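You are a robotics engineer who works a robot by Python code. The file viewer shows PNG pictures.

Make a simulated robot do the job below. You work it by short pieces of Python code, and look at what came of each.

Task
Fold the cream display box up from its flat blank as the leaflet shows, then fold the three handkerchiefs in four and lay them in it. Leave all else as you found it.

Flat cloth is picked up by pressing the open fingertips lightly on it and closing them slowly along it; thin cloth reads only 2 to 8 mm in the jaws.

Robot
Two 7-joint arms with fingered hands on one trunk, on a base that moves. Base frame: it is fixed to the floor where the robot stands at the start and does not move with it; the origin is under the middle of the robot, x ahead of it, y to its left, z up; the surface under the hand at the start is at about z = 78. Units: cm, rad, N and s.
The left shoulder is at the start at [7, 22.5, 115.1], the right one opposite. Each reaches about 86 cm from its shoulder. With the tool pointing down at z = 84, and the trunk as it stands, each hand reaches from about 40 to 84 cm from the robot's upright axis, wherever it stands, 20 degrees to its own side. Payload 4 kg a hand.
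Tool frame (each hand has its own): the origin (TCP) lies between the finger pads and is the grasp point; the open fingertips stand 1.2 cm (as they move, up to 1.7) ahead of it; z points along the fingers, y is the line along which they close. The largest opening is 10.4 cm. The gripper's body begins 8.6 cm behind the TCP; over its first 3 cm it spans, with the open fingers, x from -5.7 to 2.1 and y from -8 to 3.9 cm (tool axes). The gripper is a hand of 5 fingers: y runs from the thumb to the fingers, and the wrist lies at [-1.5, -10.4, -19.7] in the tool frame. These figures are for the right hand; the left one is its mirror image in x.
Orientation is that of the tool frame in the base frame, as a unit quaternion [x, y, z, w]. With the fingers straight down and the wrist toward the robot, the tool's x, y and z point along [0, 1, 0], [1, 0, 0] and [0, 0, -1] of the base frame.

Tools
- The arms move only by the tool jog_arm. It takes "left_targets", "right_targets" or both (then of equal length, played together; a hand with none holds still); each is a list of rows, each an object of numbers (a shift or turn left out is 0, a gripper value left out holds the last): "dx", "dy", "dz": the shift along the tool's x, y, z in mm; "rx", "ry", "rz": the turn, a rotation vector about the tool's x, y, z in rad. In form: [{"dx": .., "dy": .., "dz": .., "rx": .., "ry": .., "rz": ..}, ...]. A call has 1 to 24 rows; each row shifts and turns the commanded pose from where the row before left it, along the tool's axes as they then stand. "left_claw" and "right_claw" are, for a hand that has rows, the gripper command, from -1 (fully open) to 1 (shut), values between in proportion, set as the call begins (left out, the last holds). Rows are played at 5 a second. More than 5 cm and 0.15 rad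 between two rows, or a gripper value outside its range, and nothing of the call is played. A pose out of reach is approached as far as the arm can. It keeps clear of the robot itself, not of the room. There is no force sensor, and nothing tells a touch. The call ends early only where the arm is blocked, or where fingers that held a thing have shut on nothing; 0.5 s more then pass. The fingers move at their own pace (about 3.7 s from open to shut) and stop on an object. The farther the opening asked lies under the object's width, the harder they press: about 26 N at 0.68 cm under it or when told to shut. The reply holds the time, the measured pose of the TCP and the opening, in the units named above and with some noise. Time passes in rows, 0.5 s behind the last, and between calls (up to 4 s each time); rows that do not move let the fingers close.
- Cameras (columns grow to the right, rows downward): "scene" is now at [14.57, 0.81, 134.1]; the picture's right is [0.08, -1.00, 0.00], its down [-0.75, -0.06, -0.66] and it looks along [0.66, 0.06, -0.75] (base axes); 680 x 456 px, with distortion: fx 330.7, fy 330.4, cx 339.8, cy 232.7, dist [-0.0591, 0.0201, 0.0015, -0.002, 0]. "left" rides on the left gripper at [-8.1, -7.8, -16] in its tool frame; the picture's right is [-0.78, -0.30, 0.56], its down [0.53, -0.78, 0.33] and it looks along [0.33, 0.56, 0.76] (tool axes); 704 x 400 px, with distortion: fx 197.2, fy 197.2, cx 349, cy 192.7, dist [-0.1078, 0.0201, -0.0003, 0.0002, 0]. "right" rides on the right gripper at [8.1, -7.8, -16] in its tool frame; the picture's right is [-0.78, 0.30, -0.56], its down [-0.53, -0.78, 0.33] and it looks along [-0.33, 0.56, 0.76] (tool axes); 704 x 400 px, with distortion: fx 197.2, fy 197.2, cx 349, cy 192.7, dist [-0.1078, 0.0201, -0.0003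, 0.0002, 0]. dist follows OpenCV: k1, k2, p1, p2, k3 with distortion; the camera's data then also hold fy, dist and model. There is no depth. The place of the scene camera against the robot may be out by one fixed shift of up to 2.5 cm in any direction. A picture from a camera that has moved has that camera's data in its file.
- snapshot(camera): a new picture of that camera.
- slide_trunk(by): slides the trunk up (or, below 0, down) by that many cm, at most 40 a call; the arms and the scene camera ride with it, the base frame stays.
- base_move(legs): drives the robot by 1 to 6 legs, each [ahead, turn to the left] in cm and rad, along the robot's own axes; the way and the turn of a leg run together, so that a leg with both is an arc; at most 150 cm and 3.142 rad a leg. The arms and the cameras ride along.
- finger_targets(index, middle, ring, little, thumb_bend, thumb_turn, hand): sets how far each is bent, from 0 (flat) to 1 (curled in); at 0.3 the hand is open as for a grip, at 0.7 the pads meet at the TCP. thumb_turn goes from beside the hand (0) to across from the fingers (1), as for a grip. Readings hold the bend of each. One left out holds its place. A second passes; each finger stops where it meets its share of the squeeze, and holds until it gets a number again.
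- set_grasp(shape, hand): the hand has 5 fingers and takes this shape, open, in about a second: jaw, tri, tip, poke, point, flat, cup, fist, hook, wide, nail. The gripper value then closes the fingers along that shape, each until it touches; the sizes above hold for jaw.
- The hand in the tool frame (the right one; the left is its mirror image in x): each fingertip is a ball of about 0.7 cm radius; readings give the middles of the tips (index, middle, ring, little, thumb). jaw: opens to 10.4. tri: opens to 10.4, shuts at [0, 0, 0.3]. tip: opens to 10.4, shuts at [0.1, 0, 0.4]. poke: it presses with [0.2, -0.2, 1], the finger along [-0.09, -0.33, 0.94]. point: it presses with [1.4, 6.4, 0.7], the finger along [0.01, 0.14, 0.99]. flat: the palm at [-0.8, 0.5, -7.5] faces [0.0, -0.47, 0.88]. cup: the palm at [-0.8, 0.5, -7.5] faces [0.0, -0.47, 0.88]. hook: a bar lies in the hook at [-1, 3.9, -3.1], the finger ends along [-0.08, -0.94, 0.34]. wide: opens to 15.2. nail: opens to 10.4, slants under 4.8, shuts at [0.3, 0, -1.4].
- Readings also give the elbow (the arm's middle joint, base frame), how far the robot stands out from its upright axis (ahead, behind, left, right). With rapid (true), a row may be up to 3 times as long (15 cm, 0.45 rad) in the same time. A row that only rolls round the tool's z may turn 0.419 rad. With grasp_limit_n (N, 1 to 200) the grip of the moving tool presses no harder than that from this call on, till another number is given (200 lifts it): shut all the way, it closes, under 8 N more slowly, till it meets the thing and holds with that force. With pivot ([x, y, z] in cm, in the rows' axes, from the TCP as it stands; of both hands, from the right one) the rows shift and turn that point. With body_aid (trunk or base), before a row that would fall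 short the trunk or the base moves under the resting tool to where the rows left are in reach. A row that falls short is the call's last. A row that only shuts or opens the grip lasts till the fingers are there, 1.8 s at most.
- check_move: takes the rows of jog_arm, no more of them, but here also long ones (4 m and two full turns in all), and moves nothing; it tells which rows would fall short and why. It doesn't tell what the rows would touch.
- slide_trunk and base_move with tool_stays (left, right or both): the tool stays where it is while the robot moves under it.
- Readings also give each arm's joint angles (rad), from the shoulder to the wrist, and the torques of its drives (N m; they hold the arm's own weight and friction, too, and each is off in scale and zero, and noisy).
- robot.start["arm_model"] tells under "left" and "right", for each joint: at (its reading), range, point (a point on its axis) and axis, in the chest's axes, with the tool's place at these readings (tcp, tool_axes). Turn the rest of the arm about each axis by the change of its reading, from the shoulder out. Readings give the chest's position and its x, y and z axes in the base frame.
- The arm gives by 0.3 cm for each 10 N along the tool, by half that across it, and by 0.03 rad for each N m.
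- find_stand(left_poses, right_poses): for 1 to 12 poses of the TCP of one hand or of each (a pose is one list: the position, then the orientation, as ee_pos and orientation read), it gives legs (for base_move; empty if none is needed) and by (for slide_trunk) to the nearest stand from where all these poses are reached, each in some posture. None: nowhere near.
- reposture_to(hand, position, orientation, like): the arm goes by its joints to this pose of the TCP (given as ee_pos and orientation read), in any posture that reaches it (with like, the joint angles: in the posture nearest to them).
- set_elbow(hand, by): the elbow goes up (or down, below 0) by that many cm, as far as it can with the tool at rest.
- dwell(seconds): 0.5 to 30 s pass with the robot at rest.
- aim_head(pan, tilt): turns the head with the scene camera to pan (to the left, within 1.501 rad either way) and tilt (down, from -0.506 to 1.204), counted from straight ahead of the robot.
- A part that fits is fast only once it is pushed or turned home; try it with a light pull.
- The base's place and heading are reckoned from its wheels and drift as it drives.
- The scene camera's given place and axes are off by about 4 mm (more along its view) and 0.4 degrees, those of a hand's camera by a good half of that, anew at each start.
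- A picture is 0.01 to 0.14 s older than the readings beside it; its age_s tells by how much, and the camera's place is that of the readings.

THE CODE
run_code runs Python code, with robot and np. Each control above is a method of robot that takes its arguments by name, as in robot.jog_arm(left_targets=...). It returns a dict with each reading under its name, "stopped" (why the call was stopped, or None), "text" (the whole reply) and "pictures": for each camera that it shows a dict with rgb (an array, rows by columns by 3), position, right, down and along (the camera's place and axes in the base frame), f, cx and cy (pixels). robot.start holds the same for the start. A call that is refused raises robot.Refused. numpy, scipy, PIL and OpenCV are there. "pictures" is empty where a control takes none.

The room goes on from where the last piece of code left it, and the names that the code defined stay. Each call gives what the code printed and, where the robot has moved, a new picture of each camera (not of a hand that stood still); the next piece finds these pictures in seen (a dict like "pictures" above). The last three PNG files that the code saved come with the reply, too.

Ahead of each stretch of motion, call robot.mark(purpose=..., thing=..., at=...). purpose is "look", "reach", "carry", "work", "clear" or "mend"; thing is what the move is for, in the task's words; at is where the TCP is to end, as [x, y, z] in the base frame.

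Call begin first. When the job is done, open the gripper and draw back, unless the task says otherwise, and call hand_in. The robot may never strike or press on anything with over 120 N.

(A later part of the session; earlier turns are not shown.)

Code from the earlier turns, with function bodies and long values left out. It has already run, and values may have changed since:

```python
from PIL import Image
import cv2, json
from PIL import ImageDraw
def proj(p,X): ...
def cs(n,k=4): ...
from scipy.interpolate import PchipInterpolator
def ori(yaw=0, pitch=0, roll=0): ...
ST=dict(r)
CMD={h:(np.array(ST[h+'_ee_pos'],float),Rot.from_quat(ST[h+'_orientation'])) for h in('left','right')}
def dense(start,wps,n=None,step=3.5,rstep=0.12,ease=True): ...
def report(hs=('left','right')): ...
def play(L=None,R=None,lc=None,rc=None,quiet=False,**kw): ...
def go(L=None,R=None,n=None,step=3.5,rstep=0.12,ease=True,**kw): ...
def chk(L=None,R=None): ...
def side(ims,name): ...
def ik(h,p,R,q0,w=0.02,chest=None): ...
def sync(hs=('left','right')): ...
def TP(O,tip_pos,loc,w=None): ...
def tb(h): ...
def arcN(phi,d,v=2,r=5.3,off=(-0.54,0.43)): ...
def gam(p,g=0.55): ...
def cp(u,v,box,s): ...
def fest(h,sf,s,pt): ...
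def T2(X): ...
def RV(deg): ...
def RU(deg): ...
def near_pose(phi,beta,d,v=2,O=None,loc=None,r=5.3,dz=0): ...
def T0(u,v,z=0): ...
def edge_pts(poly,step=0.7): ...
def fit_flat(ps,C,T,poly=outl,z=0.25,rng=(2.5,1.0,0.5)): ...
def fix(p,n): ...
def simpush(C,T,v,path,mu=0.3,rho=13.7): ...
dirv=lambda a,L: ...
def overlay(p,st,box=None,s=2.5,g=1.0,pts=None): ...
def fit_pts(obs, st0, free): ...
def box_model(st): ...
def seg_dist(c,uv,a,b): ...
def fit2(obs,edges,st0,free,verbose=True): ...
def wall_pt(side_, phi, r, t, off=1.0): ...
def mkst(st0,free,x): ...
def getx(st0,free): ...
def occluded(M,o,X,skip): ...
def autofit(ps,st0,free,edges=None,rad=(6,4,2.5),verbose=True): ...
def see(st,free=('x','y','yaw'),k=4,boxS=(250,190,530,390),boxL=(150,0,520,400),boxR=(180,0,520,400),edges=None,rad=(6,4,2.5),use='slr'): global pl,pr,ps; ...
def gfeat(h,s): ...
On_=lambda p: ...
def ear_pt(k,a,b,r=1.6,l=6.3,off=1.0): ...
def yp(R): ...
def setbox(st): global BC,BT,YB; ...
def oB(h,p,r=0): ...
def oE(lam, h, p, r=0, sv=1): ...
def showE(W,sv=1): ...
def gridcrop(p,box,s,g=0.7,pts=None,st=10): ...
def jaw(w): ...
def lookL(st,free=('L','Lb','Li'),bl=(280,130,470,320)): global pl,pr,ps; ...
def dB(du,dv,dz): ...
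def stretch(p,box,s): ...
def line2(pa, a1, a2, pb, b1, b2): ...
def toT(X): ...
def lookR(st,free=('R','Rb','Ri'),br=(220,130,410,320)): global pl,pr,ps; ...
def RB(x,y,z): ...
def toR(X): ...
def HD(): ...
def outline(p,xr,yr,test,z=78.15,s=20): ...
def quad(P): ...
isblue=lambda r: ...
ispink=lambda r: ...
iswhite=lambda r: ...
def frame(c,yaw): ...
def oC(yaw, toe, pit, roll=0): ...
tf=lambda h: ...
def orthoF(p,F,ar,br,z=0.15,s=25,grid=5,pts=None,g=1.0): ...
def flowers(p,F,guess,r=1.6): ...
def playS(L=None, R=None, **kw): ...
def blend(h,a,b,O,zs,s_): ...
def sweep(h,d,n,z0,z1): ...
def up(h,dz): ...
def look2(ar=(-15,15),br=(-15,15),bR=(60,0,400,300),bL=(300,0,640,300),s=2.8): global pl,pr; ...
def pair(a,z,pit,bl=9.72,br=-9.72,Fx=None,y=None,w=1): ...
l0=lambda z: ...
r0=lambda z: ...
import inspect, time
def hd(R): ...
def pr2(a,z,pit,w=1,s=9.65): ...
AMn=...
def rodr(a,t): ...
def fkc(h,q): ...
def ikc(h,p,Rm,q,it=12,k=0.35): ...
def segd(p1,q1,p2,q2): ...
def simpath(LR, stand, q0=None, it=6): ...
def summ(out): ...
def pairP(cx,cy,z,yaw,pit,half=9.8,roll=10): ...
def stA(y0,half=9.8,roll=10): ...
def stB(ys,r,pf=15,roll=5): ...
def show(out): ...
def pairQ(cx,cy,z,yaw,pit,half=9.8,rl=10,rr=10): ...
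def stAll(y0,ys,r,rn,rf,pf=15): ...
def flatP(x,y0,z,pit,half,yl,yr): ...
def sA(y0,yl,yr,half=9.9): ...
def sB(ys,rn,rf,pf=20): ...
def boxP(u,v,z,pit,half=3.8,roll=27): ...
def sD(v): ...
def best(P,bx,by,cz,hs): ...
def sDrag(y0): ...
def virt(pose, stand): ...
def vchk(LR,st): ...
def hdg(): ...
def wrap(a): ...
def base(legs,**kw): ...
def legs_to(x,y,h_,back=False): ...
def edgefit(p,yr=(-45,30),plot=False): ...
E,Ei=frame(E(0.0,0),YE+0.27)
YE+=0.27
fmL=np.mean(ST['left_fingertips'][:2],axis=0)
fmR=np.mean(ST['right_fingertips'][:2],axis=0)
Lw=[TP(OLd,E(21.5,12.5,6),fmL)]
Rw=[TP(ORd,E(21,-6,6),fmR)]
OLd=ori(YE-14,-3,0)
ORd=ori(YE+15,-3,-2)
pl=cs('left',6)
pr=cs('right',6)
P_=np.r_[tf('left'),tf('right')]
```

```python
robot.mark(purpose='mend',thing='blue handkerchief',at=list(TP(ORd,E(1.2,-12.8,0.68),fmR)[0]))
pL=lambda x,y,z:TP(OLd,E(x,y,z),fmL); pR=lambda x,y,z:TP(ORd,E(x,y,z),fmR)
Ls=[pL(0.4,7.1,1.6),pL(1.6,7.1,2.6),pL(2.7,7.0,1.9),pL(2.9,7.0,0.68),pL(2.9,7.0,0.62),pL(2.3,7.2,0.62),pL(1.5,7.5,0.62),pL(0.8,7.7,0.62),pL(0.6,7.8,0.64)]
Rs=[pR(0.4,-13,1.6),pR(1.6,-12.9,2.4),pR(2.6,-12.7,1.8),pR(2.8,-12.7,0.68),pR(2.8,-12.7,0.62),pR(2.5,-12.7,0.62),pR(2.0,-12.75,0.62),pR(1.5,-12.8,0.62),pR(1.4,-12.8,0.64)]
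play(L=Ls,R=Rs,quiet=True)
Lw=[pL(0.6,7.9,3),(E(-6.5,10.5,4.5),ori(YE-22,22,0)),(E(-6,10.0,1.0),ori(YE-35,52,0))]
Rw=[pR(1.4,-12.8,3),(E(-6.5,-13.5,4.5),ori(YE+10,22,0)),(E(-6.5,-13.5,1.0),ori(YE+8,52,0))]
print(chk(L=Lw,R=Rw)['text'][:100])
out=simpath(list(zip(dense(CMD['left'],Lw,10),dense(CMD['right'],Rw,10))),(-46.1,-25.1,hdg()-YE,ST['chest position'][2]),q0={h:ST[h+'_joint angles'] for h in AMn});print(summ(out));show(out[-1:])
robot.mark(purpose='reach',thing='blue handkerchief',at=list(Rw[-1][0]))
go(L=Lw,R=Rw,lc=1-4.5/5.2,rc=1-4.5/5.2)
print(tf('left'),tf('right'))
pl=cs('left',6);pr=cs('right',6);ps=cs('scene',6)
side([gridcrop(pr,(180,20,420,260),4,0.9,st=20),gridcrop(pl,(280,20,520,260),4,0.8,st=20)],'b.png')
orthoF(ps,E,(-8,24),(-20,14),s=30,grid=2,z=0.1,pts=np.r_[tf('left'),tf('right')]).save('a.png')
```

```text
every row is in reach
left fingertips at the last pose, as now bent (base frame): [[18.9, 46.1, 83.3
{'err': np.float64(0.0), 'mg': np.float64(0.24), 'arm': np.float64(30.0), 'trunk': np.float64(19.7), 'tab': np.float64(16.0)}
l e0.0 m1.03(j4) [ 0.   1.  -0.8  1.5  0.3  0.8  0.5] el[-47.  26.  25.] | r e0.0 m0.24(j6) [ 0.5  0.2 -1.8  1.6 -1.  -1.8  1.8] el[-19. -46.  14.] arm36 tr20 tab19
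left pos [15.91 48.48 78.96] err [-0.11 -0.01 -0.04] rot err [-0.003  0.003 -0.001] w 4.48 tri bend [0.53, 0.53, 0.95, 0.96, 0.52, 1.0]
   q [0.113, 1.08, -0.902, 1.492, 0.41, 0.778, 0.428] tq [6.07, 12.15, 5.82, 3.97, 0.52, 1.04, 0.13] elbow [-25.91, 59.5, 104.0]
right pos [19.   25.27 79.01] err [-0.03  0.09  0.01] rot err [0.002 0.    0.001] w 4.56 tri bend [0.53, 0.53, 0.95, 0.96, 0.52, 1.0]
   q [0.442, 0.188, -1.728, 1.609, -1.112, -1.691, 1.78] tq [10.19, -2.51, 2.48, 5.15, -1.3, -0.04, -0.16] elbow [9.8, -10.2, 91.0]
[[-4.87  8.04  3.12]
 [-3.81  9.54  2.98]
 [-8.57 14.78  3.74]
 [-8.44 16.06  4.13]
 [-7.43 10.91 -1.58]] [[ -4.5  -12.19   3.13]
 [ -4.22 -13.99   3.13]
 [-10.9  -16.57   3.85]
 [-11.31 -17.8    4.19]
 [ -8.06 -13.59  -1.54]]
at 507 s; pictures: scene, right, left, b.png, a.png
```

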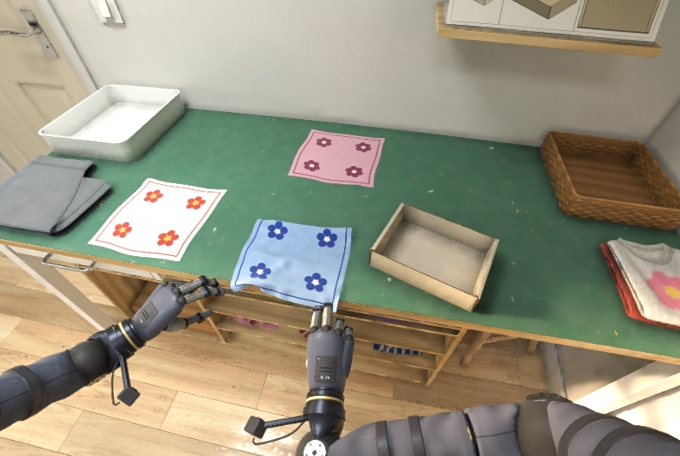

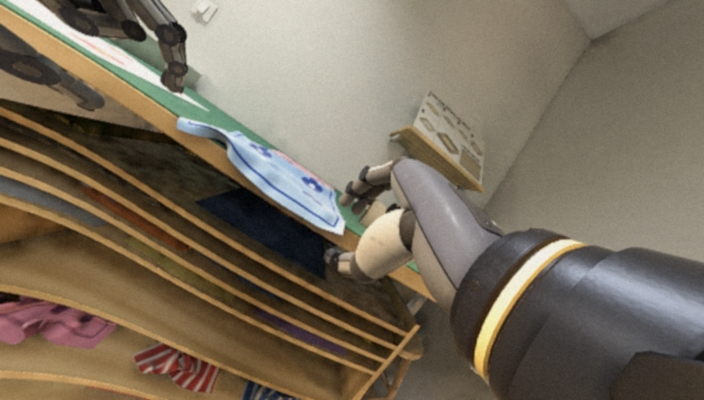

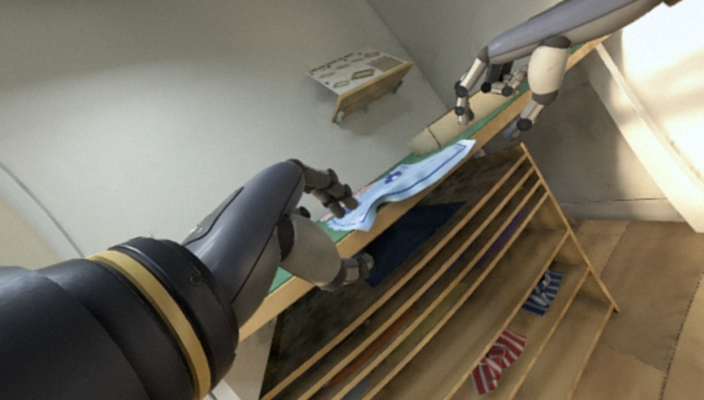

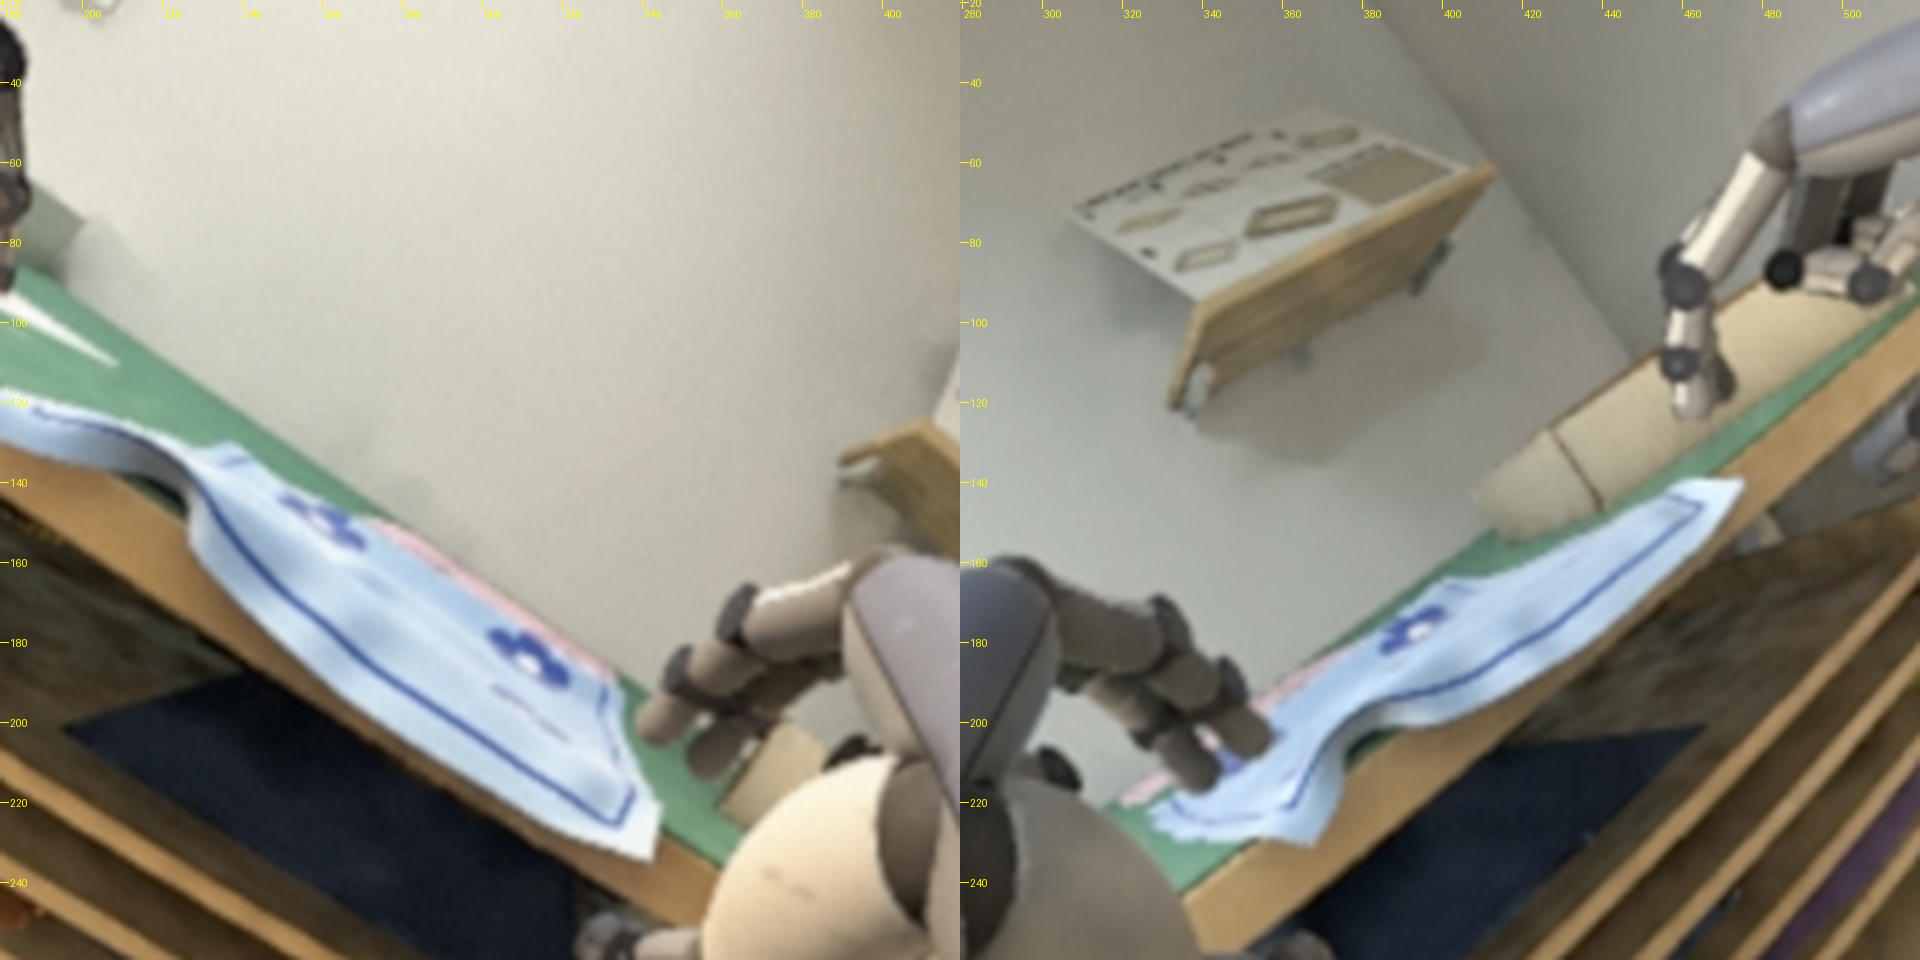

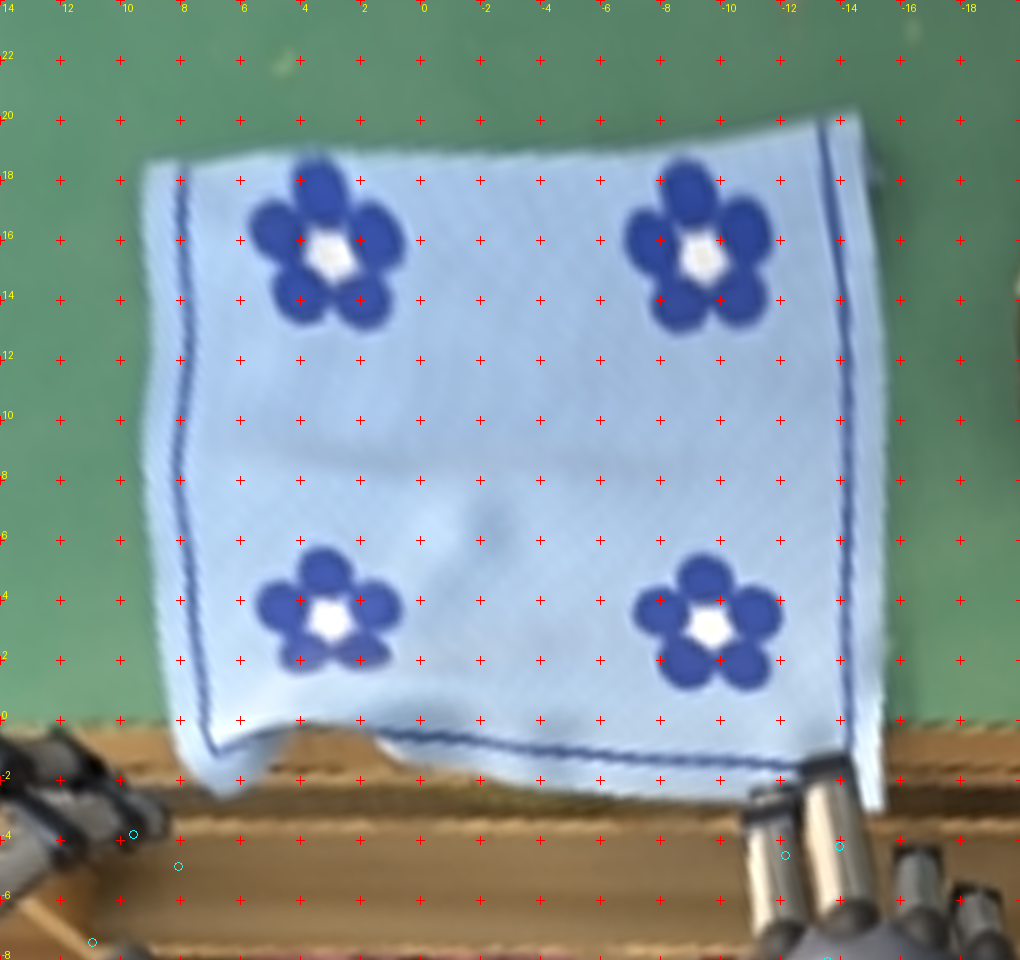

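```python
OLf=ori(YE-36,52,0);ORf=ori(YE+8,52,0)
robot.mark(purpose='reach',thing='blue handkerchief',at=list(E(-1.0,-13.1,0.95)))
go(L=[(E(-2.5,7.5,0.8),OLf),(E(-0.8,6.2,1.0),OLf)],R=[(E(-3,-13.3,0.8),ORf),(E(-1.05,-13.1,0.9),ORf)],n=5,quiet=True)
print(tf('left'),tf('right'))
playS(L=[(E(-0.8+0.04*i,6.2-0.03*i,1.0+0.07*i),OLf) for i in range(8)],R=[(E(-1.05+0.02*i,-13.1,0.9+0.06*i),ORf) for i in range(8)],lc=1,rc=1)
print(tf('left'),tf('right'))
pl=cs('left',6);pr=cs('right',6);ps=cs('scene',6)
side([gridcrop(pr,(160,60,420,300),3.6,0.9,st=20),gridcrop(pl,(280,60,540,300),3.6,0.8,st=20)],'b.png')
orthoF(ps,E,(-8,24),(-20,14),s=30,grid=2,z=0.1,pts=np.r_[tf('left'),tf('right')]).save('a.png')
```

```text
[[ 0.32  4.21  3.17]
 [ 1.4   5.69  3.03]
 [-3.29 11.01  3.76]
 [-3.14 12.28  4.16]
 [-2.17  7.12 -1.55]] [[  0.96 -11.84   3.05]
 [  1.24 -13.65   3.05]
 [ -5.43 -16.22   3.77]
 [ -5.85 -17.45   4.11]
 [ -2.6  -13.24  -1.62]]
left pos [21.84 45.4  79.35] err [-0.2   0.06 -0.14] rot err [-0.001  0.001  0.005] w 0.0 tri bend [0.72, 0.71, 1.0, 1.0, 0.7, 1.0]
   q [0.257, 0.958, -0.948, 1.461, 0.337, 0.651, 0.485] tq [10.74, 8.74, 7.97, 5.41, 0.77, 1.54, 0.06] elbow [-22.2, 58.4, 101.4]
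right pos [24.5  26.49 79.37] err [0.   0.08 0.05] rot err [0.002 0.    0.001] w 0.0 tri bend [0.71, 0.71, 1.0, 1.0, 0.7, 1.0]
   q [0.506, 0.204, -1.649, 1.557, -1.047, -1.576, 1.805] tq [12.52, -1.7, 3.38, 4.58, -1.29, -0.08, -0.22] elbow [11.8, -10.0, 92.0]
[[-1.21  5.42  0.96]
 [ 0.19  6.43  1.2 ]
 [-3.6  11.25  5.17]
 [-3.32 12.52  5.12]
 [-0.87  6.33  0.63]] [[ -0.69 -12.25   1.19]
 [ -0.23 -13.92   1.18]
 [ -5.89 -16.31   5.09]
 [ -6.29 -17.55   5.26]
 [ -0.91 -12.9    0.86]]
at 513 s; pictures: scene, right, left, b.png, a.png
```

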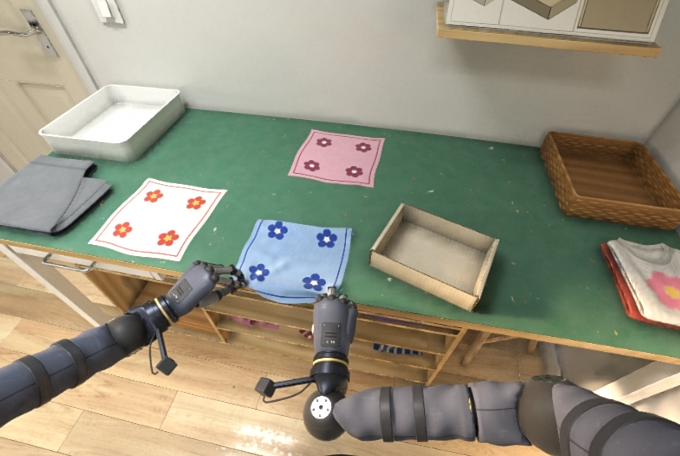

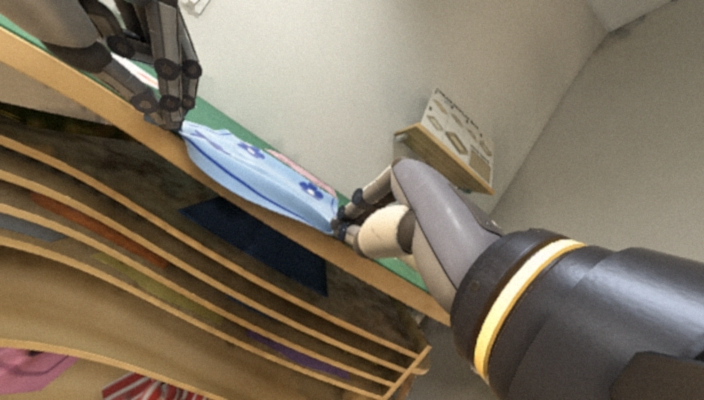

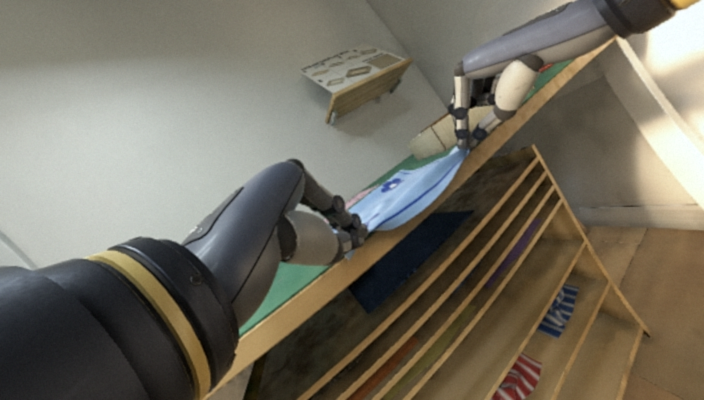

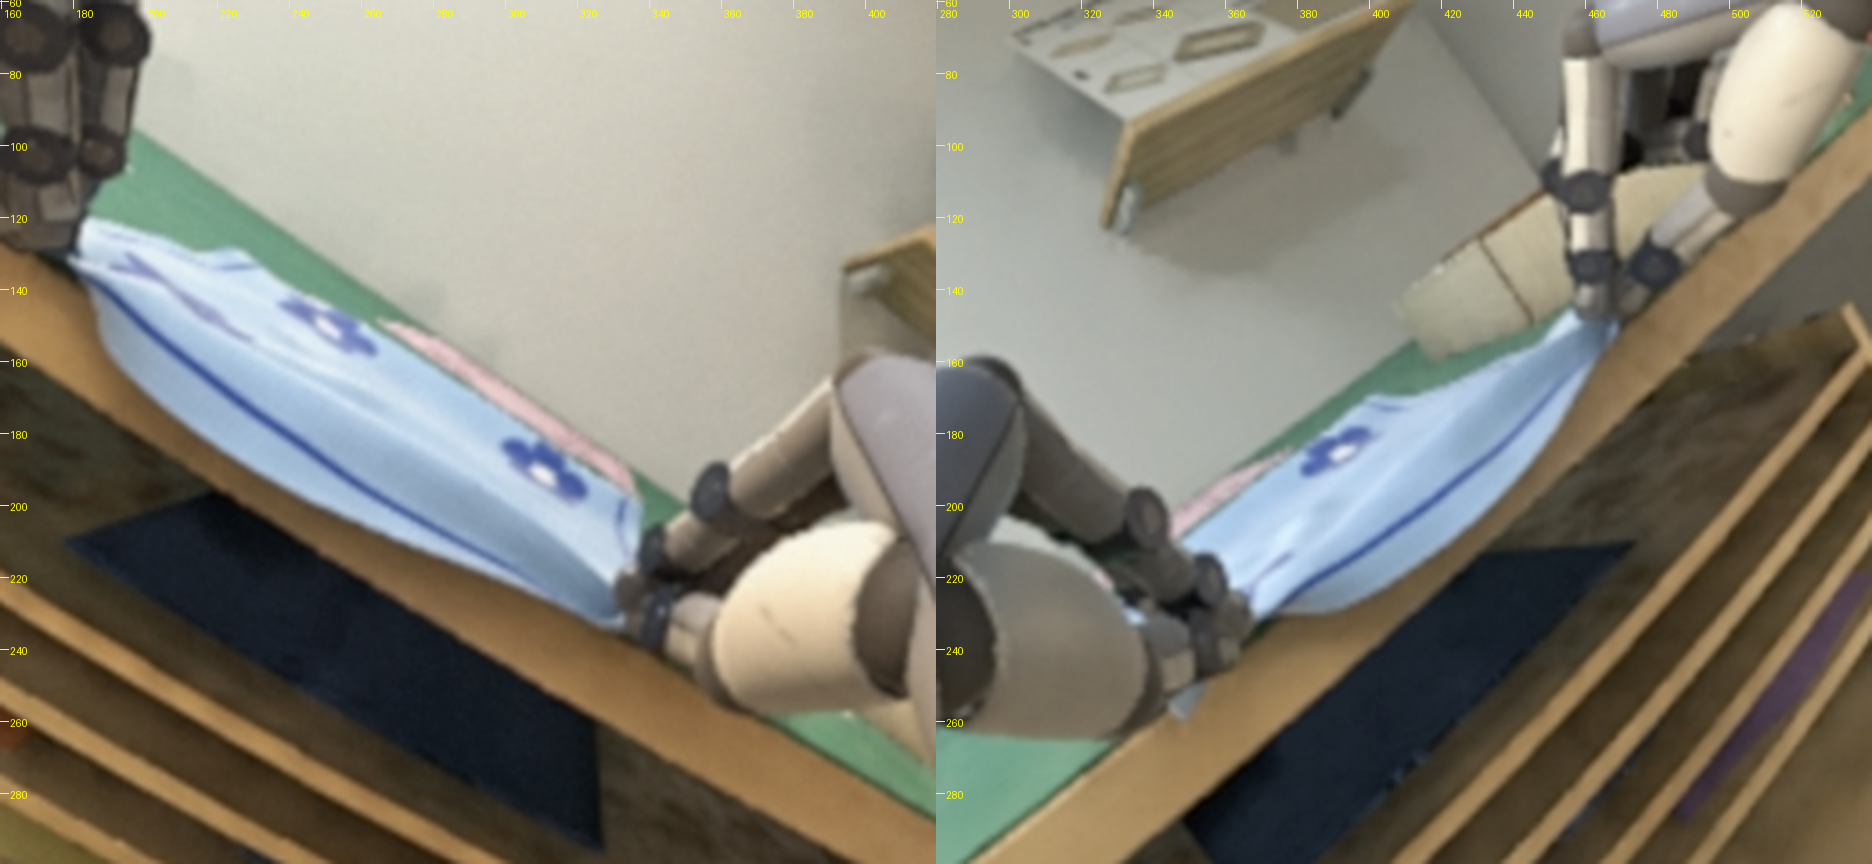

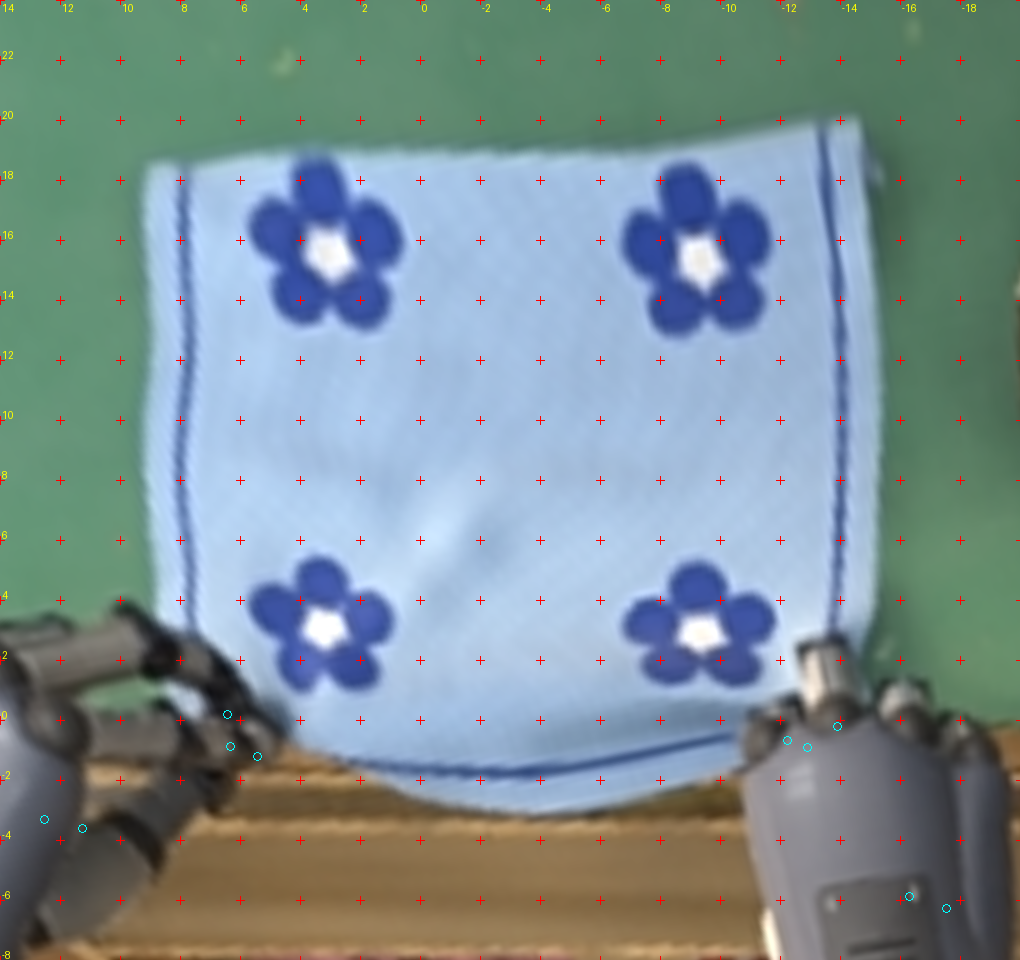

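```python
def stand():
    p=Ei(ST['chest position']); return (p[0],p[1],hdg()-YE,ST['chest position'][2])
def qnow(): return {h:ST[h+'_joint angles'] for h in AMn}
def densepair(wps,n=None,start=None,**k):
    s=start or (CMD['left'],CMD['right'])
    if n is None: n=max(len(dense(s[i],[w[i] for w in wps],None,**k)) for i in(0,1))
    return list(zip(dense(s[0],[w[0] for w in wps],n,**k),dense(s[1],[w[1] for w in wps],n,**k)))
def pairpath(keys,n,ease=True):
    # keys: rows of (cx,cy,z,yaw,pit,half,rl,rr); both hands stay a rigid pair on the way
    K=np.array(keys,float); d=np.diff(K,axis=0)
    seg=np.maximum.reduce([np.linalg.norm(d[:,:3],axis=1)/3.5,np.abs(d[:,3:5]).max(1)/6.9,np.full(len(d),1e-3)])
    T=np.r_[0,np.cumsum(seg)]
    if n is None: n=int(np.ceil(T[-1]*1.25+1.5))
    w=np.minimum(1,np.minimum(np.arange(n)+.8,n-np.arange(n)-.4)/2.2) if ease else np.ones(n); s=np.cumsum(w)/w.sum()
    return [pairQ(*k) for k in PchipInterpolator(T,K)(s*T[-1])]
HF=9.65;RL,RR=48,8
print(np.linalg.norm(CMD['left'][0]-CMD['right'][0]))
lift=[((E(1.5,6.3,9),ori(YE-22,42,-20)),(E(1.5,-13,9),ori(YE+6,40,3))),pairQ(4.5,-2.8,18,10,24,HF,40,RR),pairQ(6.5,-1.5,25.5,35,10,HF,RL,RR)]
P1=densepair(lift); st0=stand(); print(len(P1),st0)
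for hB in(42,47,52):
    turn=[(st0[0],st0[1],a,st0[3]) for a in np.linspace(st0[2],hB,8)]; stB_=turn[-1]
    P2=pairpath([(6.5,-1.5,25.5,35,10,HF,RL,RR),(9.5,0,25,90,5,HF,RL,RR),(9.5,0.5,23,90,5,HF,RL,RR),(9.5,13,11.5,90,-3,HF,RL,RR),(9.5,6.5,8.5,90,5,HF,RL,RR),(9.5,2.5,3,90,15,HF,RL,RR),(9.5,-1.5,5,90,15,HF,RL,RR)],None)
    out=simpath(P1+[P1[-1]]*8+P2,[st0]*len(P1)+turn+[stB_]*len(P2),q0=qnow(),it=5)
    dq=max(abs(a[h]['q']-b[h]['q']).max() for a,b in zip(out[:-1],out[1:]) for h in AMn)
    print(hB,summ(out[:len(P1)]),summ(out[len(P1):]),round(dq,2))
show(out[::4])
print(vchk(P1[2::3]+[P1[-1]]*2+P2[1::3],[st0]*len(P1[2::3])+[turn[3],turn[-1]]+[stB_]*len(P2[1::3])))
```

```text
19.09474011344485
14 (np.float64(-46.346328148999675), np.float64(-24.65626144585999), np.float64(10.74735618866703), 120.71)
42 {'err': np.float64(0.04), 'mg': np.float64(0.21), 'arm': np.float64(32.2), 'trunk': np.float64(25.3), 'tab': np.float64(14.4)} {'err': np.float64(156.2), 'mg': np.float64(0.02), 'arm': np.float64(24.1), 'trunk': np.float64(26.0), 'tab': np.float64(15.8)} 1.05
47 {'err': np.float64(0.04), 'mg': np.float64(0.21), 'arm': np.float64(32.2), 'trunk': np.float64(25.3), 'tab': np.float64(14.4)} {'err': np.float64(0.01), 'mg': np.float64(0.15), 'arm': np.float64(23.3), 'trunk': np.float64(25.2), 'tab': np.float64(15.8)} 0.44
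52 {'err': np.float64(0.04), 'mg': np.float64(0.21), 'arm': np.float64(32.2), 'trunk': np.float64(25.3), 'tab': np.float64(14.4)} {'err': np.float64(0.02), 'mg': np.float64(0.1), 'arm': np.float64(22.1), 'trunk': np.float64(24.1), 'tab': np.float64(15.8)} 0.44
l e0.0 m1.02(j4) [ 0.3  1.  -0.9  1.5  0.3  0.6  0.6] el[-42.  26.  24.] | r e0.0 m0.31(j6) [ 0.7  0.2 -1.8  1.6 -0.9 -1.7  1.9] el[-15. -46.  17.] arm32 tr25 tab17
l e0.0 m0.74(j4) [ 0.6  1.2 -1.1  1.8  0.4  0.3  1. ] el[-41.  30.  32.] | r e0.0 m0.39(j6) [ 0.8  0.3 -1.5  2.  -0.5 -1.6  1.5] el[-11. -49.  20.] arm33 tr31 tab19
l e0.0 m0.49(j4) [ 0.1  1.  -0.3  2.   1.  -0.4  0.7] el[-44.  27.  25.] | r e0.0 m0.54(j4) [ 1.   0.3 -1.2  2.   0.2 -1.5  1.2] el[ -8. -50.  25.] arm33 tr39 tab25
l e0.0 m0.23(j4) [ 0.1  0.4  0.1  2.3  0.6 -1.2  0.9] el[-40.  14.  14.] | r e0.0 m0.70(j6) [ 1.1  0.3 -1.   1.7  0.7 -1.3  0.8] el[ -5. -48.  30.] arm32 tr39 tab27
l e0.0 m0.36(j4) [ 0.4  0.4 -0.2  2.2  0.6 -1.2  1. ] el[-41.  16.  15.] | r e0.0 m0.63(j4) [ 1.   0.6 -0.9  1.9  0.7 -1.4  0.8] el[ -1. -48.  30.] arm32 tr41 tab27
l e0.0 m0.47(j2) [ 0.7  0.1 -0.6  1.8  0.6 -1.1  0.9] el[-44.  12.  18.] | r e0.0 m0.29(j4) [ 0.8  1.3 -0.7  2.2  0.8 -1.2  1.1] el[  3. -51.  37.] arm32 tr37 tab28
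l e0.0 m0.32(j2) [ 0.6 -0.1 -0.9  1.9  0.1 -1.3  1.4] el[-44.   8.  17.] | r e0.0 m0.53(j4) [ 0.9  1.5 -0.9  2.   1.3 -0.9  0.5] el[  4. -50.  41.] arm32 tr32 tab30
l e0.0 m0.18(j2) [ 0.7 -0.2 -1.2  1.8 -0.3 -1.7  1.9] el[-39.   6.  20.] | r e0.0 m0.63(j6) [ 0.7  1.  -0.3  1.5  1.4 -1.4 -0.3] el[  6. -39.  30.] arm25 tr30 tab30
l e0.0 m0.10(j2) [ 0.7 -0.3 -1.2  1.7 -0.4 -1.8  2. ] el[-38.   4.  20.] | r e0.0 m0.53(j6) [ 0.9  0.9 -0.3  1.4  1.4 -1.5 -0.5] el[  6. -34.  30.] arm22 tr29 tab29
l e0.0 m0.28(j2) [ 0.6 -0.1 -1.   1.6 -0.4 -1.4  2. ] el[-44.   6.  16.] | r e0.0 m0.67(j6) [ 1.   0.6 -0.5  1.   1.3 -1.3 -0.6] el[  5. -26.  29.] arm29 tr30 tab25
l e0.0 m0.30(j2) [ 0.5 -0.1 -1.   1.5 -0.5 -1.3  2.1] el[-46.   5.  15.] | r e0.0 m0.78(j6) [ 0.9  0.6 -0.5  0.9  1.3 -1.2 -0.7] el[  4. -25.  27.] arm30 tr29 tab22
l e0.0 m0.20(j2) [ 0.5 -0.2 -1.4  1.3 -0.7 -1.4  2.4] el[-43.   2.  15.] | r e0.0 m0.89(j6) [ 0.5  0.6 -0.2  1.1  1.5 -1.1 -1. ] el[ -0. -34.  20.] arm27 tr25 tab16
every row is in reach
at 513 s; pictures: scene
```

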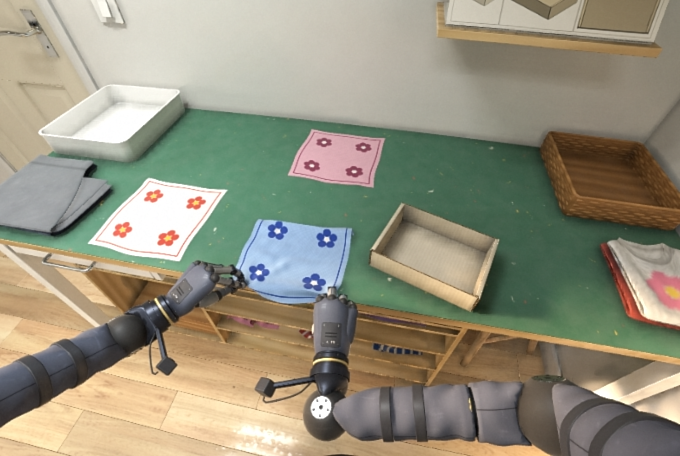

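```python
res=[];t0=time.time()
for yb in(1,4):
  for RL_ in(48,58):
    for cz in(120.7,125):
      for fw in(0,5):
        for hB in(42,47):
            sb=(st0[0]+fw*.87,st0[1]+fw*.5,hB,cz)
            K=[(6.5,-1.5,25.5,35,8,HF,RL_,RR),(8.5,yb-1,25,65,3,HF,RL_,RR),(9.5,yb,24,90,0,HF,RL_,RR),(9.5,yb+12.5,11.5,90,-3,HF,RL_,RR),(9.5,yb+2,3,90,12,HF,RL_,RR),(9.5,yb-1.5,5,90,12,HF,RL_,RR)]
            s=summ(simpath([pairQ(*k) for k in K],sb,it=14)); res.append((float(s['mg']-s['err']),yb,RL_,cz,fw,hB,float(s['arm']),float(s['trunk'])))
res.sort(reverse=True)
for x in res[:14]: print(x)
```

```text
(0.24, 1, 58, 120.7, 0, 47, 25.3, 25.4)
(0.19, 4, 58, 125, 5, 42, 28.9, 24.1)
(0.19, 4, 58, 120.7, 5, 42, 27.8, 24.4)
(0.19, 4, 48, 125, 5, 42, 27.8, 24.4)
(0.19, 1, 58, 125, 5, 42, 26.9, 22.4)
(0.19, 1, 58, 120.7, 5, 42, 25.6, 22.8)
(0.19, 1, 48, 125, 5, 42, 25.7, 23.0)
(0.18, 1, 48, 120.7, 0, 47, 24.5, 25.6)
(0.15, 4, 48, 120.7, 5, 42, 27.0, 24.7)
(0.14, 4, 58, 125, 5, 47, 28.1, 23.4)
(0.14, 4, 48, 125, 5, 47, 26.9, 23.6)
(0.14, 1, 58, 125, 5, 47, 26.0, 21.8)
(0.14, 1, 48, 125, 5, 47, 24.8, 22.2)
(0.13, 4, 58, 120.7, 5, 47, 26.8, 23.7)
at 513 s; pictures: none, as the robot has not moved
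```

```python
RL=55
lift=[((E(1.5,6.3,9),ori(YE-22,42,-20)),(E(1.5,-13,9),ori(YE+6,40,3))),pairQ(4.5,-2.8,18,10,24,HF,42,RR),pairQ(7,-1.5,25.5,35,8,HF,RL,RR)]
P1=densepair(lift,16)
robot.mark(purpose='carry',thing='blue handkerchief',at=list(P1[-1][1][0]))
play(L=[p[0] for p in P1],R=[p[1] for p in P1])
ps=cs('scene',4)
gridcrop(ps,(170,100,430,340),4.5,0.9,st=20).save('a.png')
```

```text
left pos [ 23.83  46.06 103.52] err [-0.11  0.01  0.02] rot err [ 0.004 -0.003 -0.001] w 0.0 tri bend [0.71, 0.71, 1.0, 1.0, 0.7, 1.0]
   q [0.251, 1.206, -0.414, 2.264, 0.506, -0.653, 1.819] tq [8.38, 10.81, 6.79, 3.15, -0.31, 0.89, 0.02] elbow [-25.0, 62.1, 109.1]
right pos [ 37.27  32.13 103.53] err [0.03 0.06 0.03] rot err [0.002 0.002 0.002] w 0.0 tri bend [0.71, 0.71, 1.0, 1.0, 0.7, 1.0]
   q [1.121, 0.26, -0.946, 1.627, 0.728, -1.34, 0.677] tq [20.62, 0.58, 6.14, 2.86, -0.65, 0.86, -0.13] elbow [25.6, -7.5, 107.8]
at 517 s; pictures: scene, right, left, a.png
```

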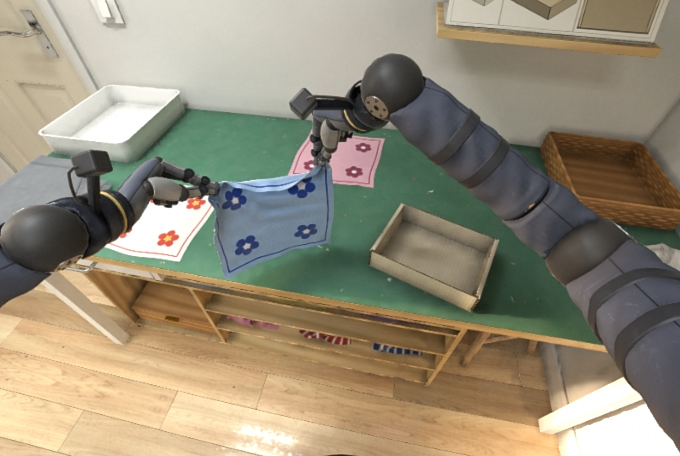

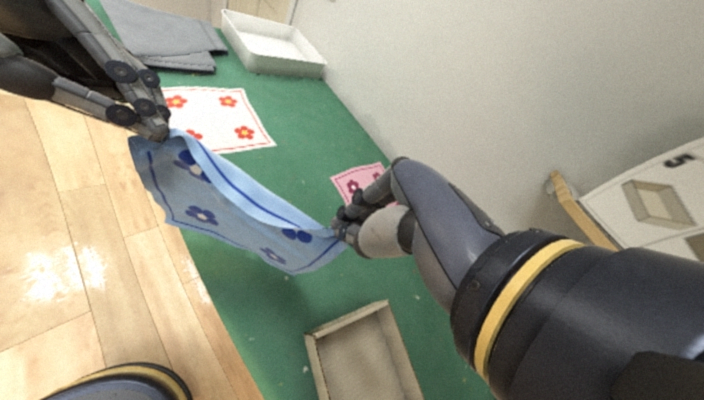

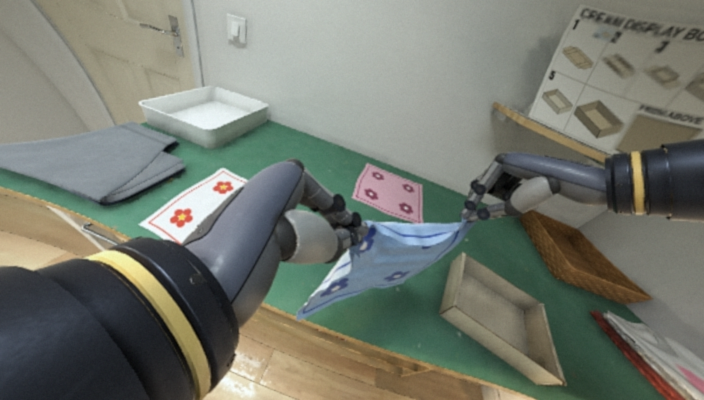

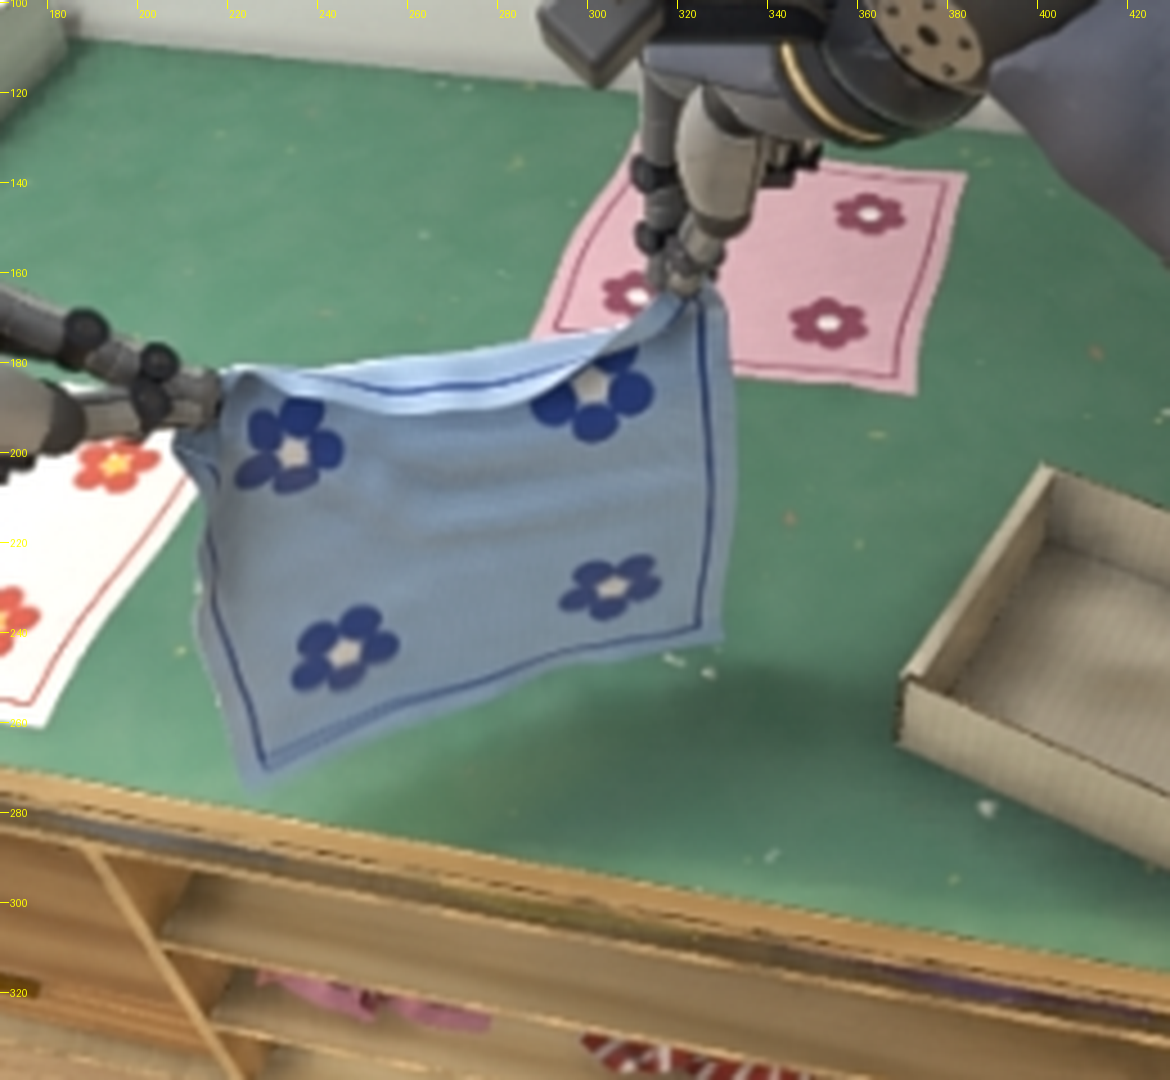

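```python
robot.mark(purpose='carry',thing='blue handkerchief',at=list(pairQ(9.5,1,24.8,90,0,9.9,RL,RR)[1][0]))
base([[0,np.radians(46-(hdg()-YE))]],tool_stays='both'); report()
HF=9.9
wp=[pairQ(8.5,0,25.3,62,4,9.8,RL,RR),pairQ(9.5,1,24.8,90,0,HF,RL,RR)]
P2=pairpath([(7,-1.5,25.5,35,8,9.65,RL,RR),(9.5,1,24.8,90,0,HF,RL,RR)],12)
print(chk(L=[p[0] for p in P2],R=[p[1] for p in P2])['text'][:200])
out=simpath(P2,stand(),q0=qnow(),it=5);print(summ(out))
```

```text
base in E [-46.5 -24.7] heading 46.6 None
left pos [ 23.59  46.46 103.5 ] err [0. 0. 0.] rot err [0. 0. 0.] w 0.0 tri bend [0.71, 0.71, 1.0, 1.0, 0.7, 1.0]
   q [0.908, 0.333, -0.995, 1.744, 0.782, -0.759, 1.25] tq [15.2, -0.97, 7.01, 4.94, -0.13, 1.06, 0.15] elbow [-26.0, 53.1, 102.1]
right pos [ 37.16  32.61 103.51] err [0. 0. 0.] rot err [0. 0. 0.] w 0.0 tri bend [0.71, 0.71, 1.0, 1.0, 0.7, 1.0]
   q [0.688, 1.232, -0.545, 2.18, 0.874, -1.295, 1.011] tq [11.98, 9.92, 6.62, 0.55, -0.79, 0.69, -0.22] elbow [34.2, -9.2, 112.7]
every row is in reach
left fingertips at the last pose, as now bent (base frame): [[23.6, 40.5, 103.4], [22.8, 40.7, 101.9], [16.1, 39.1, 104.5], [15.2, 38.7, 103.8], [23.1, 40.2, 102.6]]
right finger
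{'err': np.float64(0.01), 'mg': np.float64(0.22), 'arm': np.float64(25.0), 'trunk': np.float64(28.8), 'tab': np.float64(27.6)}
at 523 s; pictures: scene, right, left
```

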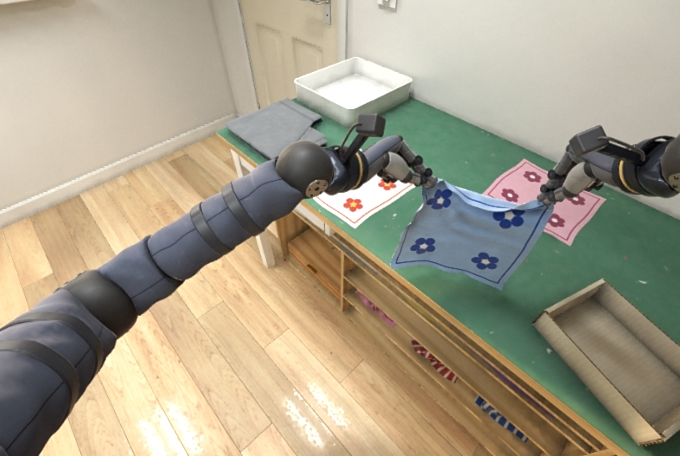

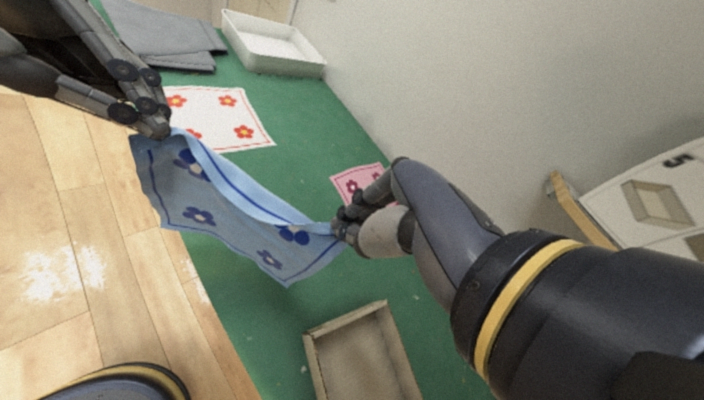

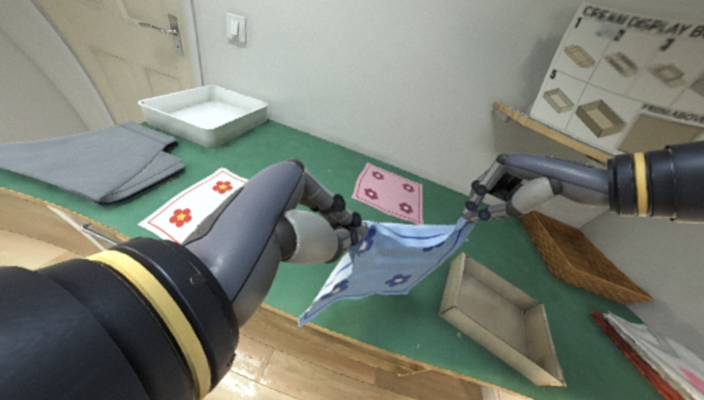

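```python
play(L=[p[0] for p in P2],R=[p[1] for p in P2])
cs('scene',3);ps=cs('scene',2);pl=cs('left',2);pr=cs('right',2)
for p in(ps,pl,pr): print(edgefit(p))
def orthoV(p,o,e1,e2,r1,r2,s=25,grid=5,pts=None):
    # picture laid on the plane o+a*e1+b*e2 ; a to the right, b up
    W=int((r1[1]-r1[0])*s);H=int((r2[1]-r2[0])*s)
    A,Bv=np.meshgrid(r1[0]+(np.arange(W)+.5)/s,r2[1]-(np.arange(H)+.5)/s)
    uv=np.nan_to_num(proj(p,o+A.reshape(-1,1)*e1+Bv.reshape(-1,1)*e2),nan=-10).astype(np.float32)
    im=Image.fromarray(cv2.remap(p['rgb'],uv[:,0].reshape(H,W),uv[:,1].reshape(H,W),cv2.INTER_CUBIC));d=ImageDraw.Draw(im)
    for a in np.arange(np.ceil(r1[0]/grid)*grid,r1[1],grid):
        u=(a-r1[0])*s; d.text((u+2,2),f"{a:g}",fill=(255,255,0))
        for b in np.arange(np.ceil(r2[0]/grid)*grid,r2[1],grid):
            v=(r2[1]-b)*s; d.line([u-4,v,u+4,v],fill=(255,0,0)); d.line([u,v-4,u,v+4],fill=(255,0,0))
            if a<r1[0]+grid: d.text((2,v-11),f"{b:g}",fill=(255,255,0))
    return im
ex=E(1,0,0)-E(0,0,0);ey=E(0,1,0)-E(0,0,0);ez=np.array([0,0,1.])
side([orthoV(p,E(0,1,0),ex,ez,(-6,25),(-3,29),s=20) for p in(ps,pl,pr)],'a.png')
```

```text
left pos [ 22.87  40.45 102.79] err [-0.03  0.02 -0.01] rot err [ 0.     0.001 -0.003] w 0.0 tri bend [0.7, 0.72, 1.0, 1.0, 0.7, 1.0]
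   q [0.75, -0.122, -1.185, 1.864, -0.344, -1.77, 2.206] tq [11.39, -6.0, 4.69, 5.05, -0.77, 0.57, 0.07] elbow [-15.3, 42.1, 97.6]
right pos [ 42.39  43.45 102.84] err [-0.09  0.07  0.04] rot err [ 0.002 -0.003 -0.003] w 0.0 tri bend [0.7, 0.72, 1.0, 1.0, 0.7, 1.0]
   q [1.129, 0.756, -0.682, 1.208, 1.461, -1.442, -0.454] tq [21.06, 4.98, 5.44, 2.94, 0.26, 0.61, -0.13] elbow [34.9, 7.6, 111.6]
{'x0': np.float64(-0.05), 'deg': 0.76, 'n': 105, 'sd': np.float64(0.02), 'y': (np.float64(-42.0), np.float64(29.0))}
{'x0': np.float64(-0.32), 'deg': 0.79, 'n': 38, 'sd': np.float64(0.03), 'y': (np.float64(-16.0), np.float64(7.0))}
{'x0': np.float64(-0.3), 'deg': 0.63, 'n': 63, 'sd': np.float64(0.04), 'y': (np.float64(-25.0), np.float64(29.0))}
at 531 s; pictures: scene, right, left, a.png
```

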